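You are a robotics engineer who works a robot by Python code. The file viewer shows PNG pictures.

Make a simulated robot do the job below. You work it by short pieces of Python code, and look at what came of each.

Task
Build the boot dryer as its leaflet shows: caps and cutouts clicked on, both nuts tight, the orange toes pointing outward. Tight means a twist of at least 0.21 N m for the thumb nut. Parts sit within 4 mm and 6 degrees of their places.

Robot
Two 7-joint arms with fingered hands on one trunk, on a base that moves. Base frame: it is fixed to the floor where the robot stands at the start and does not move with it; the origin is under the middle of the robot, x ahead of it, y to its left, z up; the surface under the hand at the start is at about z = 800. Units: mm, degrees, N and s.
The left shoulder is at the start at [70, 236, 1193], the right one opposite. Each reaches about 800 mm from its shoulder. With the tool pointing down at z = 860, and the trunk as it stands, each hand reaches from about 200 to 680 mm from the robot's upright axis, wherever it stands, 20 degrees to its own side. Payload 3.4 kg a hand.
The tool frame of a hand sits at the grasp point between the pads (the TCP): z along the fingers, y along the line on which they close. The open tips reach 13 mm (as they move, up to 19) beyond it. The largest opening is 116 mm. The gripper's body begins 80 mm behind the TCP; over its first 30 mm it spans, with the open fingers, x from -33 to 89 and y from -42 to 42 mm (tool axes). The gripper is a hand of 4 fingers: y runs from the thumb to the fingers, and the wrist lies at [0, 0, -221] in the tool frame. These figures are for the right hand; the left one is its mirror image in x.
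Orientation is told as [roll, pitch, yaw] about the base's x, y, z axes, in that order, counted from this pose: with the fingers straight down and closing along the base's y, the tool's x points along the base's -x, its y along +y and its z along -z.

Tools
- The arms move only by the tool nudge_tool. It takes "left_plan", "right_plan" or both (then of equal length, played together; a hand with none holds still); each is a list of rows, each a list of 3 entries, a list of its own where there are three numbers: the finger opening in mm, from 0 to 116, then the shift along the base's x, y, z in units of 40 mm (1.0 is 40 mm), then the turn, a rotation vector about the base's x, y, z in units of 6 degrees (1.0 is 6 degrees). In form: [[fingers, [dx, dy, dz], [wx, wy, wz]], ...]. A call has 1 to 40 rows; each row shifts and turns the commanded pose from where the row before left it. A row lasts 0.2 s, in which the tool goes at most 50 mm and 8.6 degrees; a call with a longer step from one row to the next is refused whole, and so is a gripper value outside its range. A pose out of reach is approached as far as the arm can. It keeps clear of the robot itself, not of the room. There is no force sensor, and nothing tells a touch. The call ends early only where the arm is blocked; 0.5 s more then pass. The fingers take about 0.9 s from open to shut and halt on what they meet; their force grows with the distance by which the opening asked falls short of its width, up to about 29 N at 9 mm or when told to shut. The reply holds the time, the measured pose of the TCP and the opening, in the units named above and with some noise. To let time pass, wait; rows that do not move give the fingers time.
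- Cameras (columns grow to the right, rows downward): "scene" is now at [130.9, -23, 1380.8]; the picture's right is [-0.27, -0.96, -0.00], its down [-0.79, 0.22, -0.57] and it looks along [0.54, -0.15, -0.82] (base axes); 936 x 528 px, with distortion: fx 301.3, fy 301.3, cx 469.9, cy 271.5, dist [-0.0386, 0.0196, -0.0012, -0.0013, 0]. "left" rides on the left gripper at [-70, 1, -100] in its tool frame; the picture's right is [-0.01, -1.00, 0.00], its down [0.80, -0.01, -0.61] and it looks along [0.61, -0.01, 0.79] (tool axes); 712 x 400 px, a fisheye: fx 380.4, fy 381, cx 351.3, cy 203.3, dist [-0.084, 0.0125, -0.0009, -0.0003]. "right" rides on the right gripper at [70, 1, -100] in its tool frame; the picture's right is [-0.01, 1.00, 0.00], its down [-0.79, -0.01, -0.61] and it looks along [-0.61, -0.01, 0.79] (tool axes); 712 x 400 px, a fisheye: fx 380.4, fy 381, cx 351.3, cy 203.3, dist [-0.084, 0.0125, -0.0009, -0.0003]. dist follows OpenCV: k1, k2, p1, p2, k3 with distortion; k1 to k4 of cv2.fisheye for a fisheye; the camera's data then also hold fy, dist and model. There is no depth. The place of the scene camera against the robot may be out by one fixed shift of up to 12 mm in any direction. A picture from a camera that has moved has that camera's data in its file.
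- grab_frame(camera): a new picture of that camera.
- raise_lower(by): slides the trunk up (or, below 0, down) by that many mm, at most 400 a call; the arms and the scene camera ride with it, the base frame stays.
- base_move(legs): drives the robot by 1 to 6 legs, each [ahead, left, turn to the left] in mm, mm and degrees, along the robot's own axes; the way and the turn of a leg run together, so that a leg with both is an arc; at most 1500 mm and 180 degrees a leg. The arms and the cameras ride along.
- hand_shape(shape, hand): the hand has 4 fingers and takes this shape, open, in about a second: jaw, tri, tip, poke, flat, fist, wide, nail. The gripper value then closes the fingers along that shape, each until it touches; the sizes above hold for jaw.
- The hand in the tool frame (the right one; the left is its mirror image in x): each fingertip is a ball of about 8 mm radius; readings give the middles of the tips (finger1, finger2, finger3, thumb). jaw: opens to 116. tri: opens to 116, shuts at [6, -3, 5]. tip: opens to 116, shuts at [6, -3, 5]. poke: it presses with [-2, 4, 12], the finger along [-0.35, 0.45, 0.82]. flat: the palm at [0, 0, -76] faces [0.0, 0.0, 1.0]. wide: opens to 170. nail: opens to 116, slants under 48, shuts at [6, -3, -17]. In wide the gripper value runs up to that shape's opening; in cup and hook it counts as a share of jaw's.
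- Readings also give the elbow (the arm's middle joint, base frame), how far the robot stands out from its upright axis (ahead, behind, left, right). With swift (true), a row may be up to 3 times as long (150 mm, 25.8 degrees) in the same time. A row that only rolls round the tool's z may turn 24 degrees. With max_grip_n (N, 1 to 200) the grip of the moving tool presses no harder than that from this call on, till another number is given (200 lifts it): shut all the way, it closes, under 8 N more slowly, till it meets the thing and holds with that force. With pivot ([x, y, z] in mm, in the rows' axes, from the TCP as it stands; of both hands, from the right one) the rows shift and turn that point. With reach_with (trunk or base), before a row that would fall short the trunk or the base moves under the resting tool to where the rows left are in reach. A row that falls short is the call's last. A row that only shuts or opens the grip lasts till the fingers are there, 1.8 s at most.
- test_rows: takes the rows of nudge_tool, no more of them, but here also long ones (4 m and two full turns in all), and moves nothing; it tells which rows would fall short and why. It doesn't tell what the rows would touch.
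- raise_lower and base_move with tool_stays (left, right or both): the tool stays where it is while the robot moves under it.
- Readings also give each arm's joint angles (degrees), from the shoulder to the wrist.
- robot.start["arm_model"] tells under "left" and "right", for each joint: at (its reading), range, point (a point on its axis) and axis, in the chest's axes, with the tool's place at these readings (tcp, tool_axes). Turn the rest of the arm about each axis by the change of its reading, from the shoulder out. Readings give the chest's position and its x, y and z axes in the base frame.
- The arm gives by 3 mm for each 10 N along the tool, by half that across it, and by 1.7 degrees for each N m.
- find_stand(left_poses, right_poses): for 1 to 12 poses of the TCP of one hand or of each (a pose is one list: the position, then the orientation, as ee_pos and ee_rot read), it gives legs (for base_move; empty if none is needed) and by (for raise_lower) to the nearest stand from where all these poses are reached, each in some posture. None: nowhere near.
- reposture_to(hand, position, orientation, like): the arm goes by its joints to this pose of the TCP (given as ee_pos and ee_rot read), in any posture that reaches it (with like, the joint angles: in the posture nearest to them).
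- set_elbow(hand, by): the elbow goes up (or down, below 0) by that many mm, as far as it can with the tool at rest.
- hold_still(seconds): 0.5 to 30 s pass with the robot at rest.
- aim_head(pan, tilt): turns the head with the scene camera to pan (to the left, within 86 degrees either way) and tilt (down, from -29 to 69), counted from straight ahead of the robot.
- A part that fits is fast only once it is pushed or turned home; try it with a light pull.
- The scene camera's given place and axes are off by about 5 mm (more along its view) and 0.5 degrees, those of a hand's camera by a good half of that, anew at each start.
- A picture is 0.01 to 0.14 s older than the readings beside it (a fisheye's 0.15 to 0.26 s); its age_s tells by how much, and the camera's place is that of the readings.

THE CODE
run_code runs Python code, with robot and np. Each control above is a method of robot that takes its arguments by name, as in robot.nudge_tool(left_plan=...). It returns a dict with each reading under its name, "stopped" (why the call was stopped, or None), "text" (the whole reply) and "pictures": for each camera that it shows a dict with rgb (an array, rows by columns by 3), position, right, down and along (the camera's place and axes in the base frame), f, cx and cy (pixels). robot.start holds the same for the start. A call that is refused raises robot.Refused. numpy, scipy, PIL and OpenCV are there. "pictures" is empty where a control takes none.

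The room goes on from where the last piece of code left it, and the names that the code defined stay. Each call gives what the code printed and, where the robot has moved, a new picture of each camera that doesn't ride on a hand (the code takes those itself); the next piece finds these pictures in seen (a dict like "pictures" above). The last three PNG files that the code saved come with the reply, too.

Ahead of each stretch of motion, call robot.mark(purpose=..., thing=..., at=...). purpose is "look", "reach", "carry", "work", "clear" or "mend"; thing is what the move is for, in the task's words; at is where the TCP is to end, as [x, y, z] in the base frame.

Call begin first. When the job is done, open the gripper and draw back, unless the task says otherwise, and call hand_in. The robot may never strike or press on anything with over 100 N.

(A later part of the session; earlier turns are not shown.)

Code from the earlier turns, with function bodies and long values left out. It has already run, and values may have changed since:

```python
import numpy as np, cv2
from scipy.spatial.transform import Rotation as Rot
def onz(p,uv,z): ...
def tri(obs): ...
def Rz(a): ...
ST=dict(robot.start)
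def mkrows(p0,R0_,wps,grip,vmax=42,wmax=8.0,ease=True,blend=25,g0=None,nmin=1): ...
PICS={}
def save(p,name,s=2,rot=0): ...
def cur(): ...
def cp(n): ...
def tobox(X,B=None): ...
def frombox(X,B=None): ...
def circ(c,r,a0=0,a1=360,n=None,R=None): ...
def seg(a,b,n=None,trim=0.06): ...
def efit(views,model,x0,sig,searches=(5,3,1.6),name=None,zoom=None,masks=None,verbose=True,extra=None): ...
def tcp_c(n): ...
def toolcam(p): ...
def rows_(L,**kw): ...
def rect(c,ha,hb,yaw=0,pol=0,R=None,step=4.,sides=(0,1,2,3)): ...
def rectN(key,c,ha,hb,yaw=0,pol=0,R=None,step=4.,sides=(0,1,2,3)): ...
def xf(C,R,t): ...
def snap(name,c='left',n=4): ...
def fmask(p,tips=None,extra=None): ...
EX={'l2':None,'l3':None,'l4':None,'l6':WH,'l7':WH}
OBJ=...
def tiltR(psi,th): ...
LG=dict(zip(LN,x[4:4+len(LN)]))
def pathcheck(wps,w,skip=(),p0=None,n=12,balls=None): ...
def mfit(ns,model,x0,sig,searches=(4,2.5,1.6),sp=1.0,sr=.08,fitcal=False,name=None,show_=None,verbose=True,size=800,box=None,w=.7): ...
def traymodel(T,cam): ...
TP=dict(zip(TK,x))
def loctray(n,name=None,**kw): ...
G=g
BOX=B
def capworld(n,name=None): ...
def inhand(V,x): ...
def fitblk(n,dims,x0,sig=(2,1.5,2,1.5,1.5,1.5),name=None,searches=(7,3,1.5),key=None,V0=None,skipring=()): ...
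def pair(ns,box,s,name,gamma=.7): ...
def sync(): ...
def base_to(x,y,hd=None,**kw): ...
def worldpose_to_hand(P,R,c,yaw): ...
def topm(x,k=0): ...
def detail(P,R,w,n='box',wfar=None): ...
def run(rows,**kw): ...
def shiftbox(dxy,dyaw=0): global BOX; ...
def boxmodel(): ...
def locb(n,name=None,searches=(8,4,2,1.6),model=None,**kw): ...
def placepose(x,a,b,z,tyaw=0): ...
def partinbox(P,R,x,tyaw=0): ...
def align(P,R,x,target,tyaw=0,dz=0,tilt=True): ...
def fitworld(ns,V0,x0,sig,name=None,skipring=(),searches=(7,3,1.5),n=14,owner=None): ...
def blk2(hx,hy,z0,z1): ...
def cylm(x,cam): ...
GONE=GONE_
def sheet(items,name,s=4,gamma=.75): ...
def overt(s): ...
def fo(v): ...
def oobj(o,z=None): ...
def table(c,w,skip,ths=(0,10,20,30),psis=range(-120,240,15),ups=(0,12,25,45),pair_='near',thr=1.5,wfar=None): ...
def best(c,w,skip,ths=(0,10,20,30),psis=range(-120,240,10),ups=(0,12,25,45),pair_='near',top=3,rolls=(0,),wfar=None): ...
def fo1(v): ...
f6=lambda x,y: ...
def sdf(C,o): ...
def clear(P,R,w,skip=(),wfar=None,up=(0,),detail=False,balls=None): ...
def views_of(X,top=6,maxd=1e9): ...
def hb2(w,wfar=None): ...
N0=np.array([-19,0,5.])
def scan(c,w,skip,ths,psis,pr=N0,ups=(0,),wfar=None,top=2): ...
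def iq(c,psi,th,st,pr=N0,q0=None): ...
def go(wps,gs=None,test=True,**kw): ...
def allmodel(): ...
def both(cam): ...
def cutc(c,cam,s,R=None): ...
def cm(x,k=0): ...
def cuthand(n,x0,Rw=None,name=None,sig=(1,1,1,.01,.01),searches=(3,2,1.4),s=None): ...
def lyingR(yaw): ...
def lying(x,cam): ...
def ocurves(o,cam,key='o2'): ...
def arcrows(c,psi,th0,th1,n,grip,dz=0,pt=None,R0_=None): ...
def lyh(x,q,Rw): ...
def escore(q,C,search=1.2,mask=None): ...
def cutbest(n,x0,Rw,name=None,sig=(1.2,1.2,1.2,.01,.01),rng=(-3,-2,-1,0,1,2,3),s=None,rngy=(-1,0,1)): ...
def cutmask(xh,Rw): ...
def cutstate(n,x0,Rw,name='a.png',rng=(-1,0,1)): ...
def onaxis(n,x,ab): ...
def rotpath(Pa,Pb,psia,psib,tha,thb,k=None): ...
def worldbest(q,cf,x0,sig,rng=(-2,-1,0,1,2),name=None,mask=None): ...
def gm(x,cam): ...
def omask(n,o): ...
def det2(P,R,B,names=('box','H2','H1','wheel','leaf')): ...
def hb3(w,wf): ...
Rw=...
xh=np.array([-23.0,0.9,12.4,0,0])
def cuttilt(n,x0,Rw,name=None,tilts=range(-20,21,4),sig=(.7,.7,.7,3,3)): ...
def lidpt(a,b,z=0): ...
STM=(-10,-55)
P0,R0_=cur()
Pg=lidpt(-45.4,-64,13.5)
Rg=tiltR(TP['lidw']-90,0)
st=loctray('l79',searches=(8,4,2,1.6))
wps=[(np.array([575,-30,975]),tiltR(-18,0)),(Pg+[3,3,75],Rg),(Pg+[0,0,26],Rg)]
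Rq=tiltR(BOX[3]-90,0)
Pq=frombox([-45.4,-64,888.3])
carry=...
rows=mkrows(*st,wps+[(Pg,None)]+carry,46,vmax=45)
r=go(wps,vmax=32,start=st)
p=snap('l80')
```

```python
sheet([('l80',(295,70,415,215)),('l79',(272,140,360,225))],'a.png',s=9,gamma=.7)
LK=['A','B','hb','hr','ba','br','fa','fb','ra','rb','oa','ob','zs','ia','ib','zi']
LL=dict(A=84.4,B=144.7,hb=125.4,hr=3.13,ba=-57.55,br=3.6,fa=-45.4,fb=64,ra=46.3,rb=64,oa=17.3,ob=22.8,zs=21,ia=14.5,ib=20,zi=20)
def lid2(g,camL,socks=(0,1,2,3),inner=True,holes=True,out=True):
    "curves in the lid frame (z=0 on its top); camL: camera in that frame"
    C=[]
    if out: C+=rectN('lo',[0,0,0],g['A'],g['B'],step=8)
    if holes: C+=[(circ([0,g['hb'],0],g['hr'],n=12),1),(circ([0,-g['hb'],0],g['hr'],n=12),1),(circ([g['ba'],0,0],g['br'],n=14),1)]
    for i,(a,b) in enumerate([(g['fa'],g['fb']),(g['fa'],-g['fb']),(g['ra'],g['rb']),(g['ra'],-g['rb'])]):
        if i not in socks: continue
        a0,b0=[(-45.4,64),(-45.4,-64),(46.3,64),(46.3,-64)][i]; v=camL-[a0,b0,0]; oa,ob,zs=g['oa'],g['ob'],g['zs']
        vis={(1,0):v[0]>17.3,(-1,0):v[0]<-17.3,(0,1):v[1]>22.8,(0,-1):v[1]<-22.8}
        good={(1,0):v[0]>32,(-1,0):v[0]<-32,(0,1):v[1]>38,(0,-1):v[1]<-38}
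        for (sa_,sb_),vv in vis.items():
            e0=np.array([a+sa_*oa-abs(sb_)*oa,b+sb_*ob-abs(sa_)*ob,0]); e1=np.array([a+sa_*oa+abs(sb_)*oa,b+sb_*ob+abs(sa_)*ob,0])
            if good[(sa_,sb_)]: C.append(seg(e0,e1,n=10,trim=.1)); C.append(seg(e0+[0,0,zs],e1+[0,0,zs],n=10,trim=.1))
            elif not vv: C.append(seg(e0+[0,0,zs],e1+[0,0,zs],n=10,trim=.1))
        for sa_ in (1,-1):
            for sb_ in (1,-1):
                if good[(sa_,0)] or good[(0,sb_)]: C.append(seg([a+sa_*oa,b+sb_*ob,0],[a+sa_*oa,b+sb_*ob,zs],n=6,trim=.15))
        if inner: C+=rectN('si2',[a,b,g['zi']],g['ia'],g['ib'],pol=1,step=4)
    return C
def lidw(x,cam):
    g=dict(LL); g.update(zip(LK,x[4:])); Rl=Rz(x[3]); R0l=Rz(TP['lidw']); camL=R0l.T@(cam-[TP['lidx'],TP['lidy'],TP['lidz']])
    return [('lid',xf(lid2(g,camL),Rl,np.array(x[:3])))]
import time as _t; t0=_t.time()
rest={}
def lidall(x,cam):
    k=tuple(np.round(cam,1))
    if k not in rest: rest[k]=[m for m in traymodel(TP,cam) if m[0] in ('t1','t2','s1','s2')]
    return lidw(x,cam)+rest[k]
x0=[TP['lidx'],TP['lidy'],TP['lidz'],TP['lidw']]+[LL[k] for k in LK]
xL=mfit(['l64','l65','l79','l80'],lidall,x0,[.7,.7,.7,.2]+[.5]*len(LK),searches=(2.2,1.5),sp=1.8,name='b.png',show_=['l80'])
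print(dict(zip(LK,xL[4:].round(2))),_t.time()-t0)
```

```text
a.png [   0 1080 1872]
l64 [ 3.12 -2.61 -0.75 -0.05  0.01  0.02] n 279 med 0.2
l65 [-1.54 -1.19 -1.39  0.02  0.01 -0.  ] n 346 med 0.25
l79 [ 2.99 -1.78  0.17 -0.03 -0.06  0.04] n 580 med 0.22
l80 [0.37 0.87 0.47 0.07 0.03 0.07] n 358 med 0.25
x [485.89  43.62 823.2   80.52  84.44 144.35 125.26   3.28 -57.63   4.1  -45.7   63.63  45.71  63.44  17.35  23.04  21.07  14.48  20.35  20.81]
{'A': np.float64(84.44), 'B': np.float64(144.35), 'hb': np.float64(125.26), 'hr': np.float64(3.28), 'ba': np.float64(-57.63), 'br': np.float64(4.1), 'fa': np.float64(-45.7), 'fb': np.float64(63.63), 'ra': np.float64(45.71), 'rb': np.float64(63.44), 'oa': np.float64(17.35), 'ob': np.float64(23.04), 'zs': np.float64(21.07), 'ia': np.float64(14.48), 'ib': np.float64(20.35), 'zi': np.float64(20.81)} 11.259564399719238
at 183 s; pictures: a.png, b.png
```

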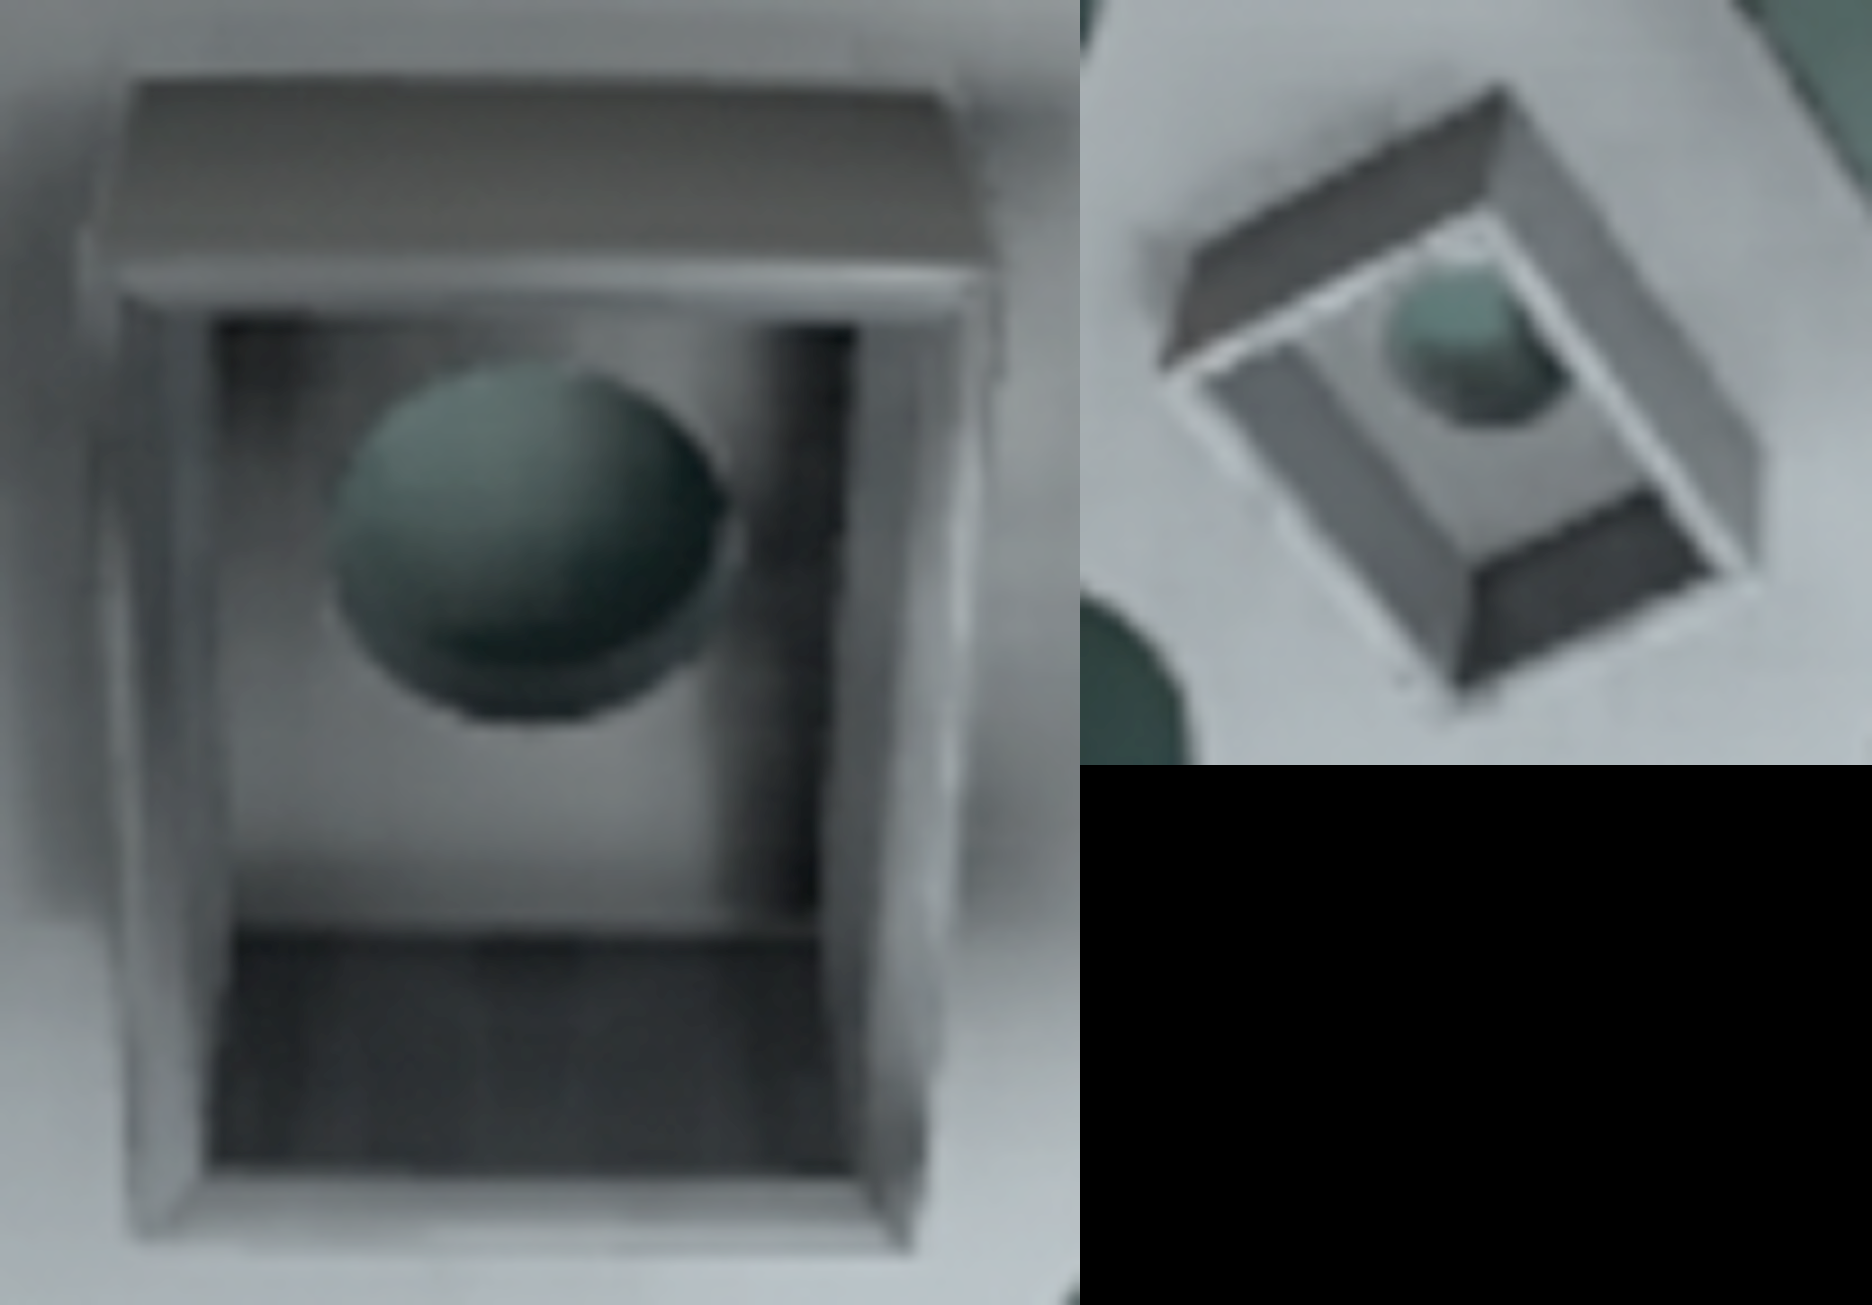

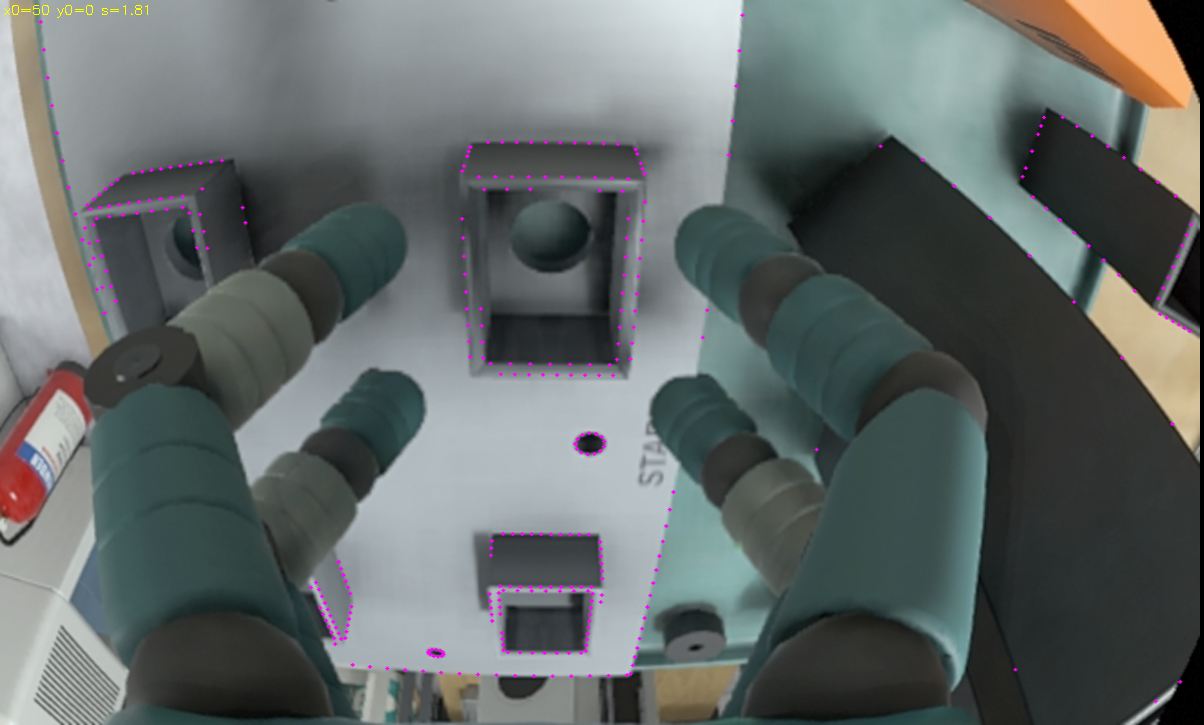

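```python
LL.update(zip(LK,xL[4:])); LL.update(fa=-45.7,ra=45.7,fb=63.55,rb=63.55); TP.update(lidx=xL[0],lidy=xL[1],lidz=xL[2],lidw=xL[3])
LG.update(A=LL['A'],B=LL['B'],hb=LL['hb'],fa=-45.7,ra=45.7,fb=63.55,rb=63.55); TP.update(zs=20.8,sa=14.5,sb=20.3)
st=tcp_c('l80'); Rg=tiltR(TP['lidw']-90,0); Pg=lidpt(-45.7,-63.3,13.3)-Rg@[0,.9,0]; print(Pg-st[0])
r=go([(Pg+[0,0,12],Rg),(Pg,Rg)],vmax=11,blend=8,start=st)
def lidhand(n,x0,name=None,sig=(1.5,1.5,1.5,1.,1.,.7),searches=(5,3,1.6),verbose=True):
    "lid in the tool frame: x = place of the held socket's foot, then turn about the lid's own axes"
    q=toolcam(PICS[n]); S0=np.array([-45.7,-63.55,0]); RL=lambda x:RLT@Rot.from_rotvec(x[3:6],degrees=True).as_matrix()
    camL=RL(x0).T@(q['position']-x0[:3])+S0; C=lid2(LL,camL); m=fmask(PICS[n]); m[392:]=1
    def mod(x,k=0): return xf(C,RL(x),x[:3]-RL(x)@S0)
    return efit(q,mod,x0,sig,searches=searches,masks=[m],name=name,verbose=verbose)
RLT=Rg.T@Rz(TP['lidw'])
p=snap('l81'); xl=lidhand('l81',np.array([.25,.9,13.3,0,0,0]),'a.png'); print(ST['left_fingertips'])
```

```text
[ -0.05  -2.93 -27.76]
t 184.2 stop None |pos [542.1, -12.5, 837.0] rot [0.2, -0.2, -9.7] w 45.7 
  q [61.1, 128.4, -104.3, 120.4, -93.1, 49.0, -39.3] elb [399.8, 168.3, 1258.7] chest [-12.3, -52.7, 1192.8]
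  rows 4 cam tcp [541.4  -13.42 836.13] [ 0.15 -0.1  -9.73]
  err [ 0.75 -0.64 -0.37] q [61.1, 128.4, -104.3, 120.4, -93.1, 49.0, -39.3] elbow [399.8, 168.3, 1258.7]
fit [ 0.75  1.3  15.11  0.14  0.09  0.17] n 264 med|r| 0.3 inl 0.78
[[-19.2, 31.2, 4.1], [19.5, 30.8, 5.4], [18.2, -30.4, 3.4], [-19.3, -30.9, 4.8]]
at 184 s; pictures: scene, a.png
```

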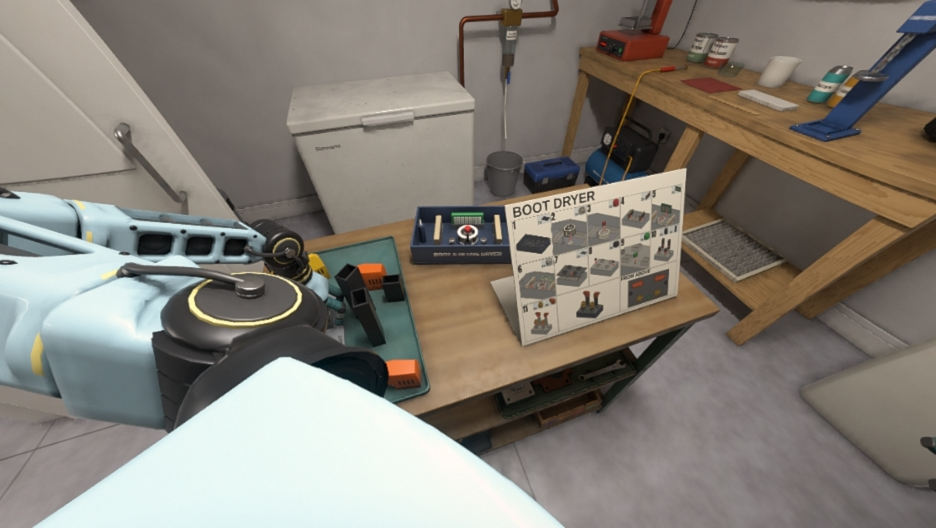

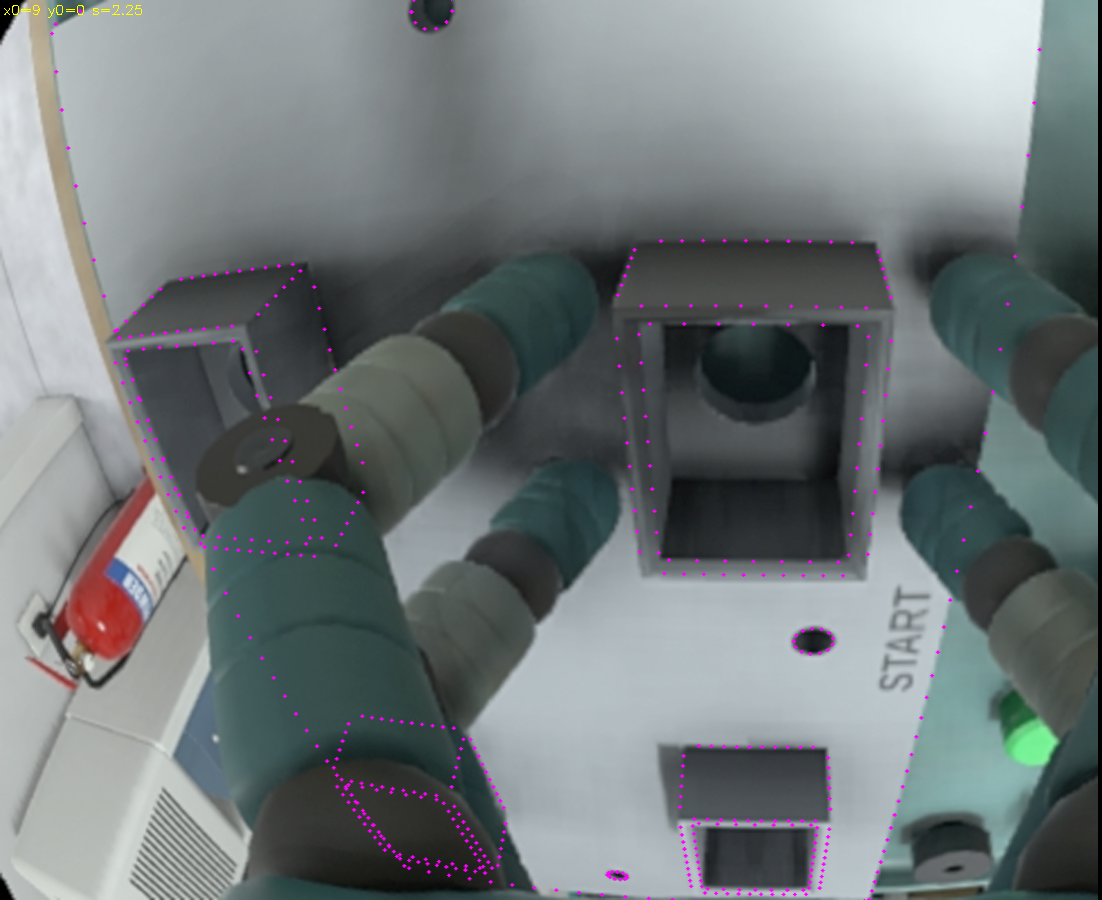

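```python
r=rows_([(46,Rg@[0,.4,2.4],[0,0,0],1)])
r=rows_([(30,[0,0,0],[0,0,0],1)],max_grip_n=7)
r=rows_([(0,[0,0,0],[0,0,0],1)],max_grip_n=200); print(ST['left_fingertips'])
p=snap('l82'); xl1=lidhand('l82',xl-[0,0,2.4,0,0,0])
robot.mark(purpose='carry',thing='lid',at=[float(v) for v in Pq])
r=rows_([(0,[0,0,5],[0,0,0],1),(0,[0,0,9],[0,0,0],2)]); print(ST['left_fingertips'])
p=snap('l83'); save(p,'b.png',2); xl2=lidhand('l83',xl1,'a.png',sig=(1.5,1.5,1.5,3,3,1),searches=(10,6,3,1.6))
```

```text
t 184.8 stop None |pos [541.9, -12.6, 836.6] rot [0.3, -0.3, -9.8] w 46.2 
  q [61.0, 128.1, -104.4, 120.3, -93.3, 48.9, -39.1] elb [404.6, 171.9, 1261.6] chest [-14.1, -54.8, 1192.9]
  cam tcp [541.72 -11.18 836.21] [ 0.38 -0.19 -9.72]
t 185.9 stop None |pos [541.9, -13.4, 835.4] rot [0.1, 0.0, -9.2] w 35.9 
  q [61.0, 128.2, -104.5, 120.1, -92.9, 48.8, -39.1] elb [401.1, 170.3, 1255.2] chest [-13.8, -54.4, 1192.7]
  cam tcp [540.72 -12.12 835.17] [ 0.02 -0.07 -9.18]
t 186.5 stop None |pos [541.8, -13.7, 835.4] rot [0.1, 0.0, -9.2] w 33.1 
  q [61.1, 128.1, -104.6, 120.1, -92.8, 48.8, -39.2] elb [401.1, 170.3, 1255.2] chest [-13.9, -54.6, 1192.8]
  cam tcp [540.74 -12.49 835.13] [ 0.01 -0.02 -9.15]
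[[-19.3, 23.5, 3.5], [19.1, 23.3, 3.9], [19.1, -20.0, 4.0], [-19.1, -21.4, 3.3]]
fit [ 0.5   0.85 12.68  0.16 -0.1  -0.35] n 212 med|r| 0.22 inl 0.85
t 187.8 stop None |pos [542.4, -12.0, 848.3] rot [-0.3, -0.2, -9.2] w 33.1 
  q [61.7, 130.7, -102.9, 121.8, -92.0, 50.7, -40.2] elb [392.4, 175.2, 1259.2] chest [-11.6, -52.1, 1191.8]
  cam tcp [541.65 -11.87 847.84] [-0.16 -0.27 -9.29]
[[-19.3, 23.5, 3.5], [19.1, 23.3, 3.9], [19.1, -20.0, 4.0], [-19.1, -21.4, 3.3]]
fit [ 0.26  0.87 12.66 -0.81  0.65 -0.23] n 222 med|r| 0.28 inl 0.77
at 188 s; pictures: scene, b.png, a.png
```

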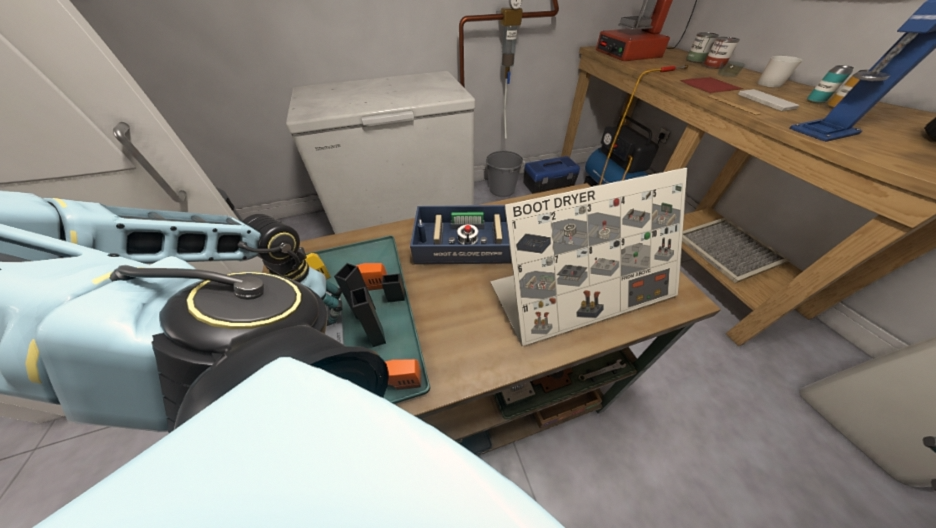

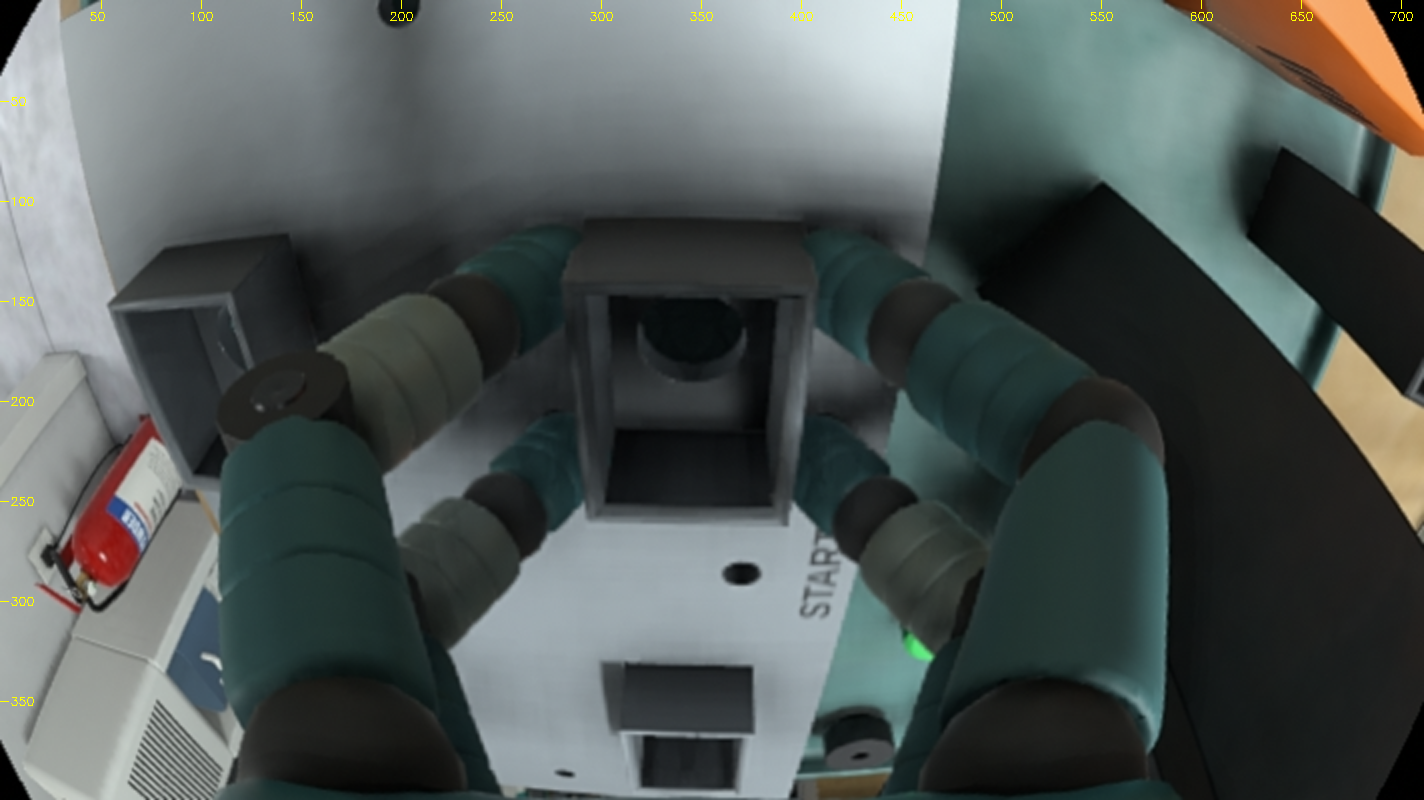

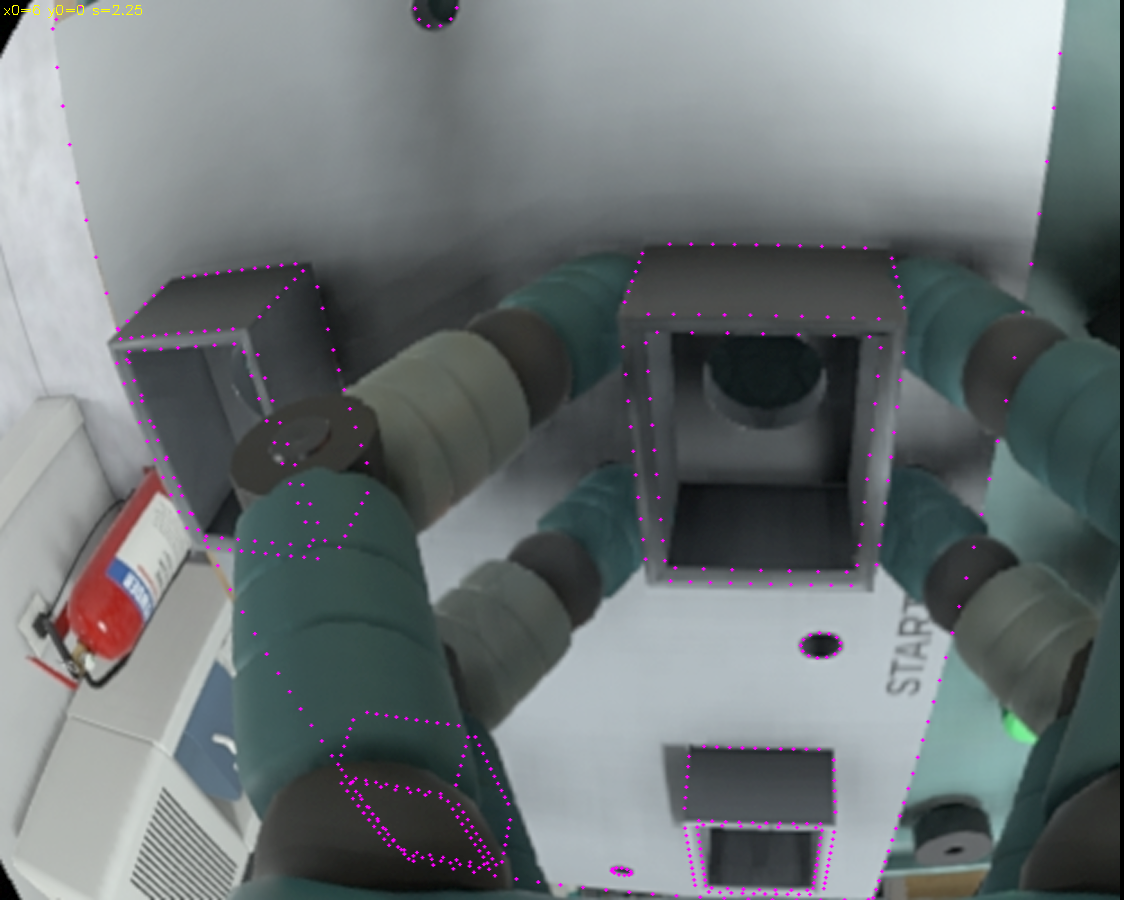

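```python
S0=np.array([-45.7,-63.55,0])
def lidpose(x,a,b,ztop,tilt=(0,0),dyaw=0):
    RL=RLT@Rot.from_rotvec(x[3:6],degrees=True).as_matrix(); Rw_=Rz(BOX[3]+dyaw)@Rot.from_rotvec([*tilt,0],degrees=True).as_matrix(); R=Rw_@RL.T
    return frombox([a,b,ztop])+Rw_@S0-R@x[:3],R
def lidinbox(P,R,x):
    RL=R@RLT@Rot.from_rotvec(x[3:6],degrees=True).as_matrix(); o=P+R@x[:3]-RL@S0
    return dict(c=tobox(o).round(2),hR=tobox(o+RL@[0,-LL['hb'],0]).round(2),hL=tobox(o+RL@[0,LL['hb'],0]).round(2),rot=Rot.from_matrix(Rz(BOX[3]).T@RL).as_rotvec(degrees=True).round(2))
def lidballs(x):
    RL=RLT@Rot.from_rotvec(x[3:6],degrees=True).as_matrix(); pts=np.array([[a,b,-8.5] for a in np.linspace(-76.4,76.4,11) for b in np.linspace(-136,136,18)])
    return np.c_[(pts-S0)@RL.T+x[:3],np.full(len(pts),8.5)]
OBJ_lid=OBJ.pop('lid'); GONE.add('lid')
Ph,Rh=lidpose(xl2,24,0,910); P0,R0_=cur()
wps=[(P0+[1,8,150],None),(np.array([560,-20,1020]),tiltR(-14,0)),(np.array([600,-150,1020]),tiltR(-45,0)),(np.array([605,-320,1000]),tiltR(-88,0)),(Ph+[0,0,35],Rh),(Ph,Rh)]
B=np.vstack([hb2(33),lidballs(xl2)]); print(pathcheck(wps,33,skip=('floor',),balls=B)); print([pathcheck(wps[i+1:i+2],33,p0=(wps[i][0],wps[i][1] if wps[i][1] is not None else R0_),balls=B) for i in range(5)])
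```

```text
([('box', 6.2), ('H2', 30.0), ('H1', 30.0)], array([ 589., -466.,  923.]))
[([('t2', 38.5), ('t1', 63.7), ('y1', 98.5)], array([ 544.,   -5., 1000.])), ([('t2', 35.1), ('t1', 38.5), ('y2', 107.1)], array([ 600., -150., 1020.])), ([('t2', 16.3), ('t1', 73.0), ('box', 83.3)], array([ 605., -305., 1002.])), ([('t2', 33.2), ('box', 77.3), ('s1', 91.1)], array([ 604., -333.,  996.])), ([('box', 6.2), ('H2', 30.0), ('H1', 30.0)], array([ 589., -466.,  923.]))]
at 188 s; pictures: none, as the robot has not moved
```

```python
wps[3]=(np.array([605,-320,1015]),tiltR(-88,0)); wps[4]=(Ph+[2,8,45],Rh)
r=go(wps,vmax=30,wmax=6.5)
p=snap('l84'); save(p,'a.png',2); xl3=lidhand('l84',xl2,None,sig=(1.5,1.5,1.5,3,3,1),searches=(6,3,1.6)); print(ST['left_fingertips'])
snap('s84','scene',n=6); sheet([('s84',(380,170,560,290))],'b.png',s=9)
```

```text
t 193.9 stop None |pos [590.0, -469.7, 921.0] rot [0.7, 1.0, -117.1] w 33.1 
  q [72.2, 37.3, -56.8, 41.5, -117.1, 93.4, -138.5] elb [449.5, -193.4, 1140.3] chest [-12.5, -56.3, 1195.9]
  rows 25 cam tcp [ 589.31 -468.46  921.88] [   0.76    1.01 -117.09]
  err [ 0.71 -2.48 -0.76] q [72.2, 37.3, -56.8, 41.5, -117.1, 93.4, -138.5] elbow [449.5, -193.4, 1140.3]
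fit [-0.08  1.08 12.68 -1.45  1.19 -0.08] n 239 med|r| 0.29 inl 0.8
[[-19.3, 23.5, 3.5], [19.1, 23.3, 3.9], [19.1, -20.0, 4.0], [-19.1, -21.4, 3.3]]
b.png [   0 1620]
at 194 s; pictures: scene, a.png, b.png
```

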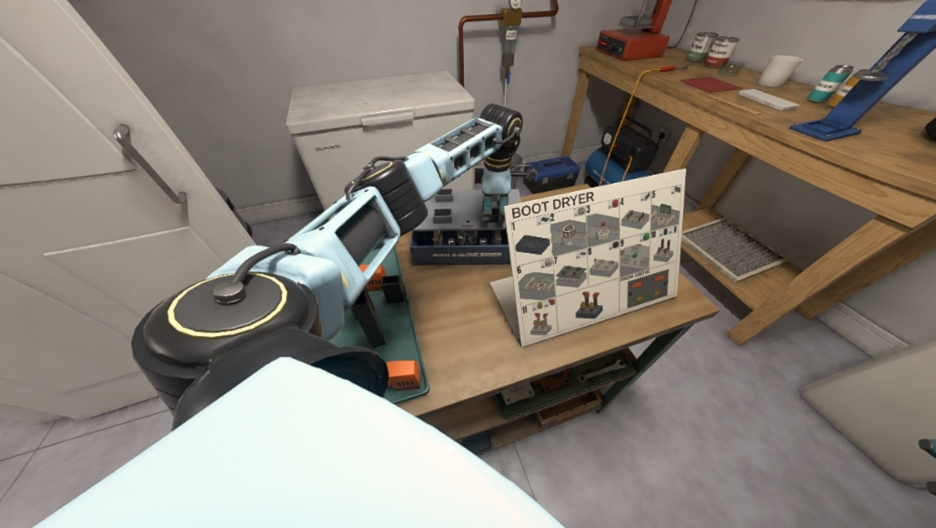

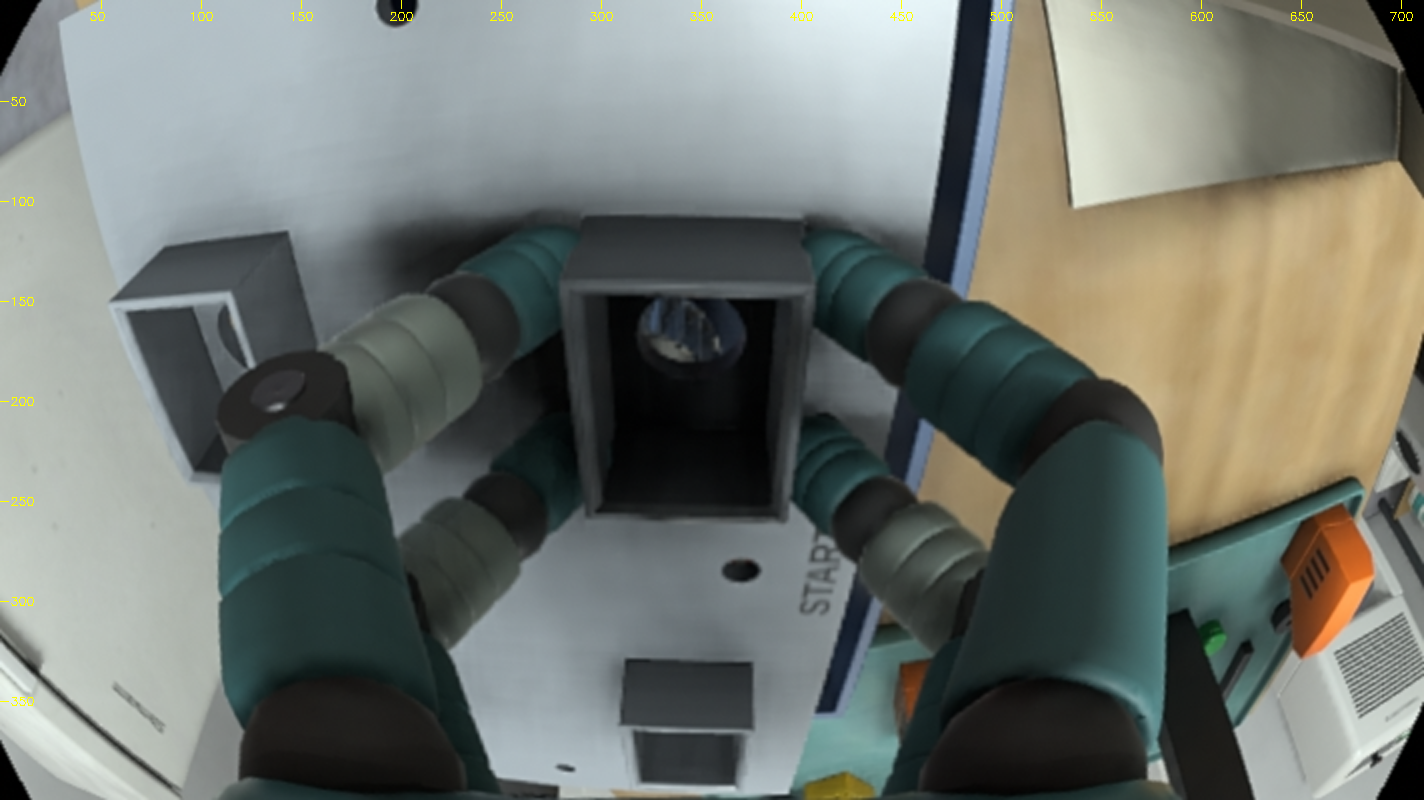

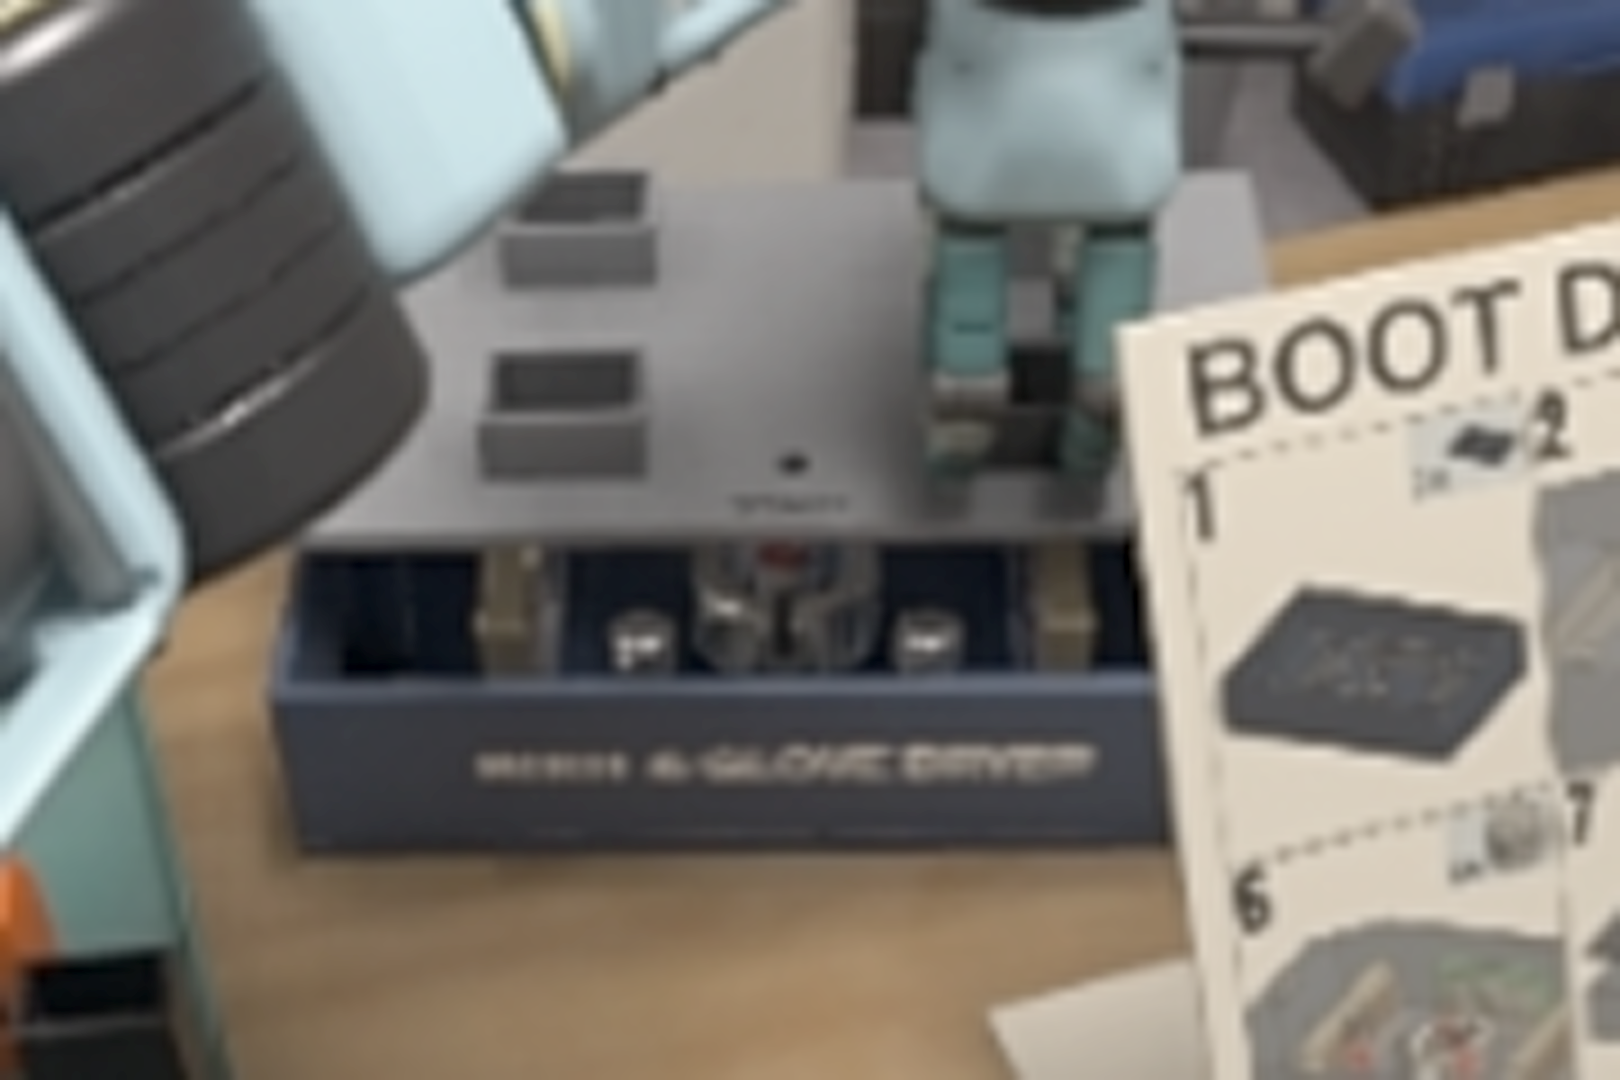

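```python
def lidmask(x):
    RL=RLT@Rot.from_rotvec(x[3:6],degrees=True).as_matrix(); pts=np.vstack(rect([0,0,0],LL['A']+1,LL['B']+1,step=10)[i][0] if isinstance(rect([0,0,0],LL['A']+1,LL['B']+1,step=10)[i],tuple) else rect([0,0,0],LL['A']+1,LL['B']+1,step=10)[i] for i in range(4)) if False else np.array([[a,b,0] for a in np.linspace(-85.4,85.4,9) for b in np.linspace(-140,145.5,15)])
    return (pts-S0)@RL.T+x[:3]
EX['l84']=lidmask(xl3)
def frontrim():
    A,B_,w,z=G['A'],G['B'],G['wall'],G['ztop']
    C=[seg([-A,-B_,z],[-A,B_,z],n=60,trim=.01),seg([-A+w,-B_+w,z],[-A+w,B_-w,z],n=60,trim=.01),seg([-A,B_,z],[-A+22,B_,z],n=8,trim=.1),seg([-A+w,B_-w,z],[-A+22,B_-w,z],n=8,trim=.1)]
    return [('box',xf(C,Rz(BOX[3]),BOX[:3]))]
cam=cp('l84')['position']; Mo=frontrim()+traymodel(TP,cam)
mfit(['l84'],lambda x,c:Mo,[],[],searches=(6,3,1.6),sp=1.5,name='a.png',box=(0,0,712,400),size=1000); P,R=tcp_c('l84'); print(P,lidinbox(P,R,xl3))
c84=cp('l84'); obs=[(c84,np.array([535.3,103.3])),(cp('l78'),np.array([589.5,90.5])),(cp('l72'),np.array([541.3,59.7])),(cp('l57'),np.array([92.5,55.5]))]
print(tri(obs))
sheet([('l84',(510,0,712,120)),('l78',(560,0,712,140))],'b.png',s=5)
```

```text
l84 [ 1.1   0.04  1.89  0.08 -0.01  0.02] n 80 med 0.2
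[ 588.85 -467.04  920.3 ] {'c': array([ 24.99,  -1.2 , 906.72]), 'hR': array([  24.89, -126.45,  907.87]), 'hL': array([ 25.09, 124.05, 905.56]), 'rot': array([-0.53,  0.43, -0.05])}
(array([ 480.4 , -403.99,  806.63]), [5.4, 14.5, 3.8, 5.9])
b.png [   0 1010 1770]
at 194 s; pictures: a.png, b.png
```

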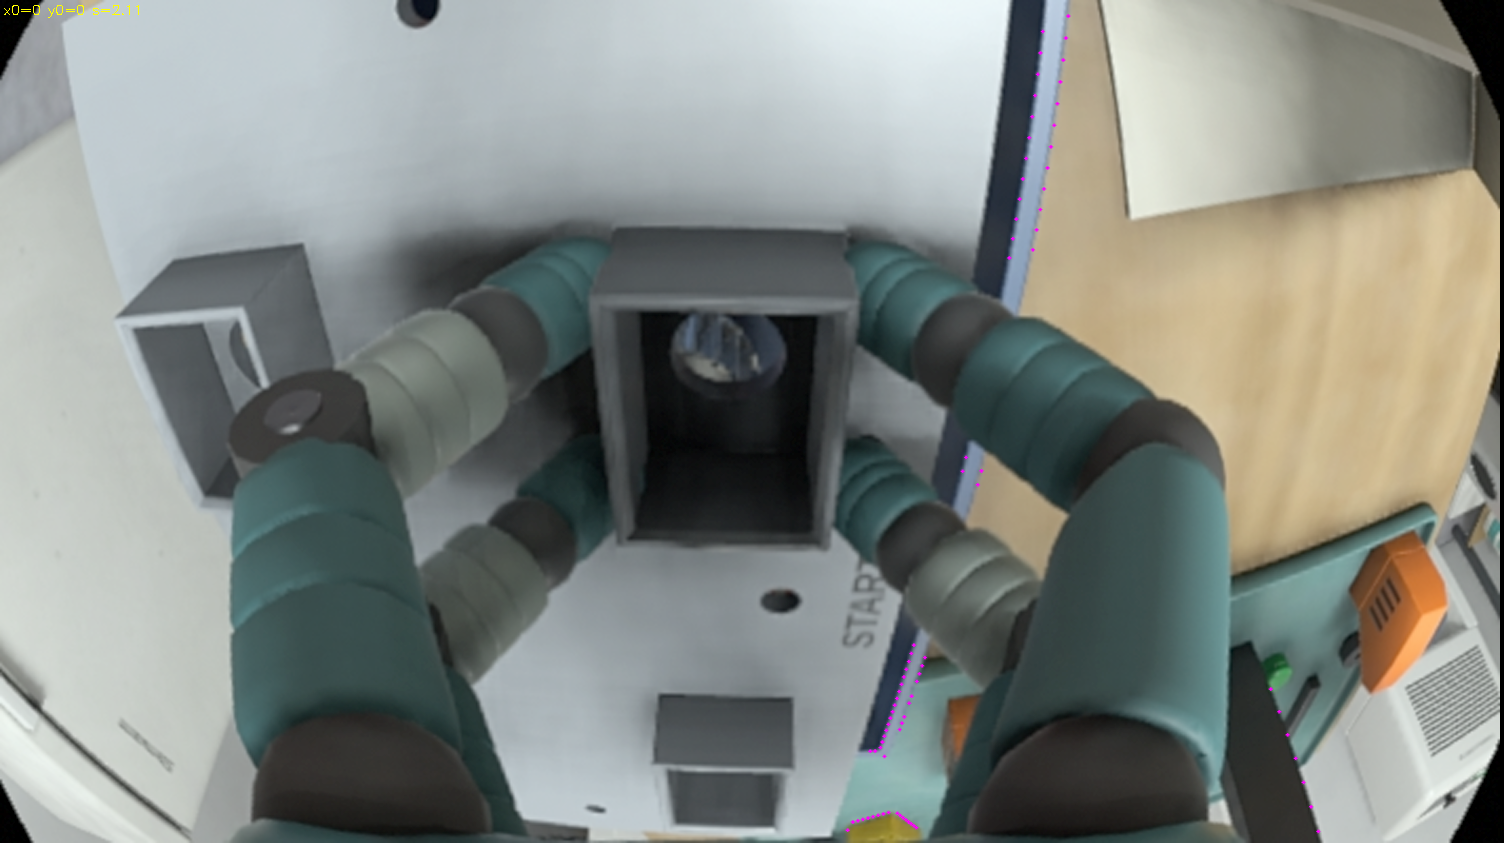

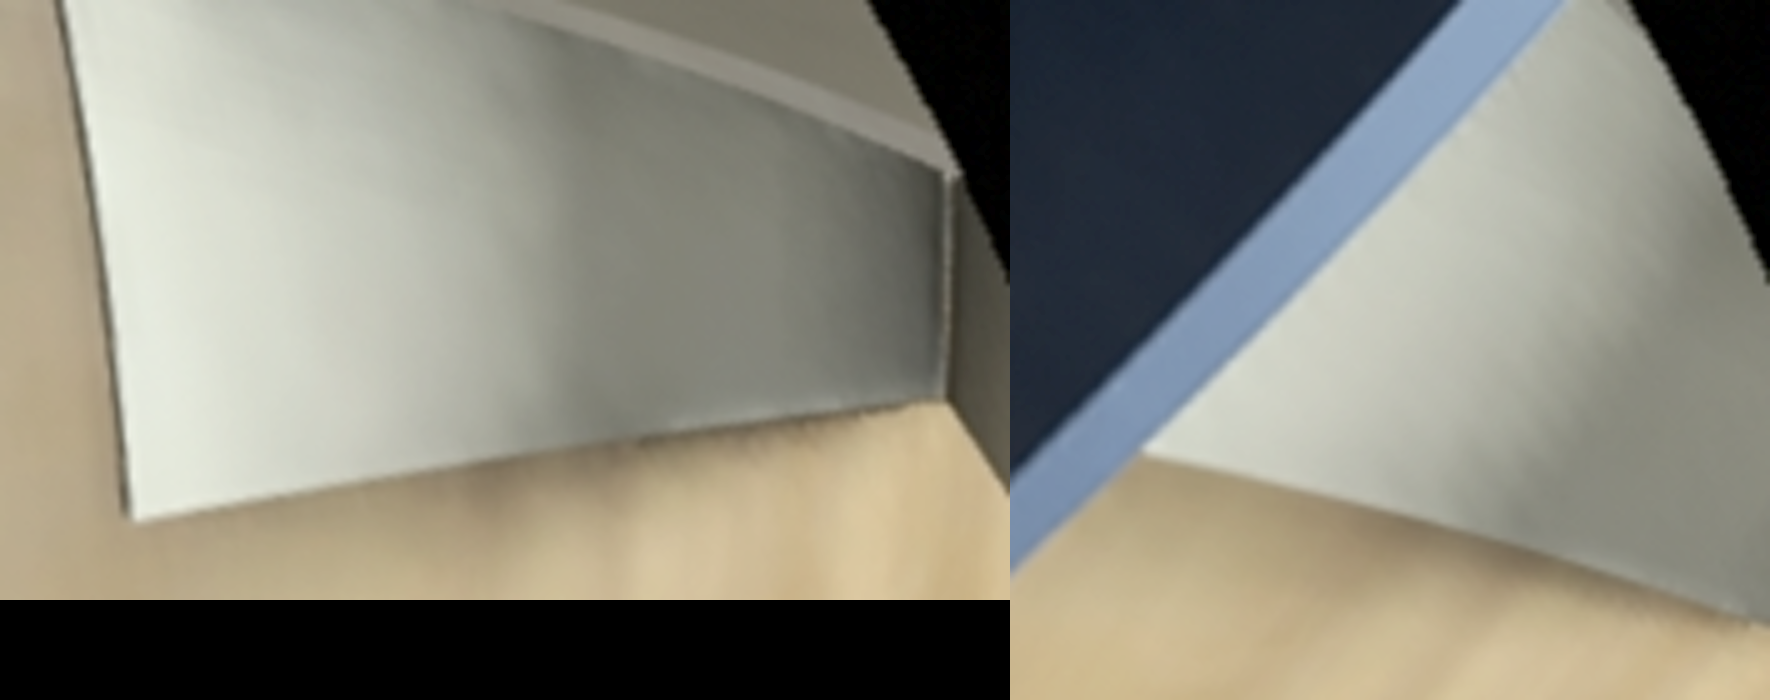

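```python
locb('l63',verbose=False); EX['l78']=cutmask(xh,Rw); locb('l78',verbose=False)
print(onz(c84,np.array([536.3,103.6]),802),onz(cp('l57'),np.array([92.5,55.5]),802),onz(cp('l63'),np.array([78.,69.5]),802),onz(c84,np.array([698.5,80]),802))
def foot(x,cam=None):
    c=np.array([x[0],x[1],x[2]]); Rf=Rz(x[3])
    return [('foot',[np.array([c+Rf@[-s,0,0] for s in np.linspace(3,150,30)]),(np.array([c+Rf@[0,-s,0] for s in np.linspace(3,130,30)]),0)])]
c0=np.ravel(onz(c84,np.array([536.3,103.6]),802))
xf_=mfit(['l46','l57','l63','l72','l78','l84'],foot,[c0[0],c0[1],802,-10.3],[2,2,1.5,1],sp=0,searches=(4,2,1.4),name='a.png',show_=['l84','l57'],size=600)
```

```text
tcp in box [-31.82  31.73 858.73] [  0.36  10.07 111.98]
  tcp in box [-50.06 -27.97 865.06] [ -0.16  25.3  -99.85]
[ 483.82 -400.94  802.  ] [ 483.69 -402.12  802.  ] [ 483.74 -401.8   802.  ] [ 296.74 -370.    802.  ]
l46 [-0.    0.06 -0.59  0.13 -0.07  0.07] n 46 med 0.07
l57 [-0.28 -0.49  0.12 -0.04 -0.    0.08] n 46 med 0.08
l63 [-1.05 -0.76  0.38 -0.08  0.02  0.04] n 44 med 0.23
l72 [ 0.    1.03 -2.17 -0.06  0.16  0.06] n 29 med 0.46
l78 [-0.54 -1.75 -0.66  0.04  0.1   0.02] n 25 med 0.28
l84 [ 1.1   0.04  1.89  0.08 -0.01  0.02] n 44 med 0.83
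x [ 483.22 -401.36  801.61   -9.38]
at 194 s; pictures: a.png
```

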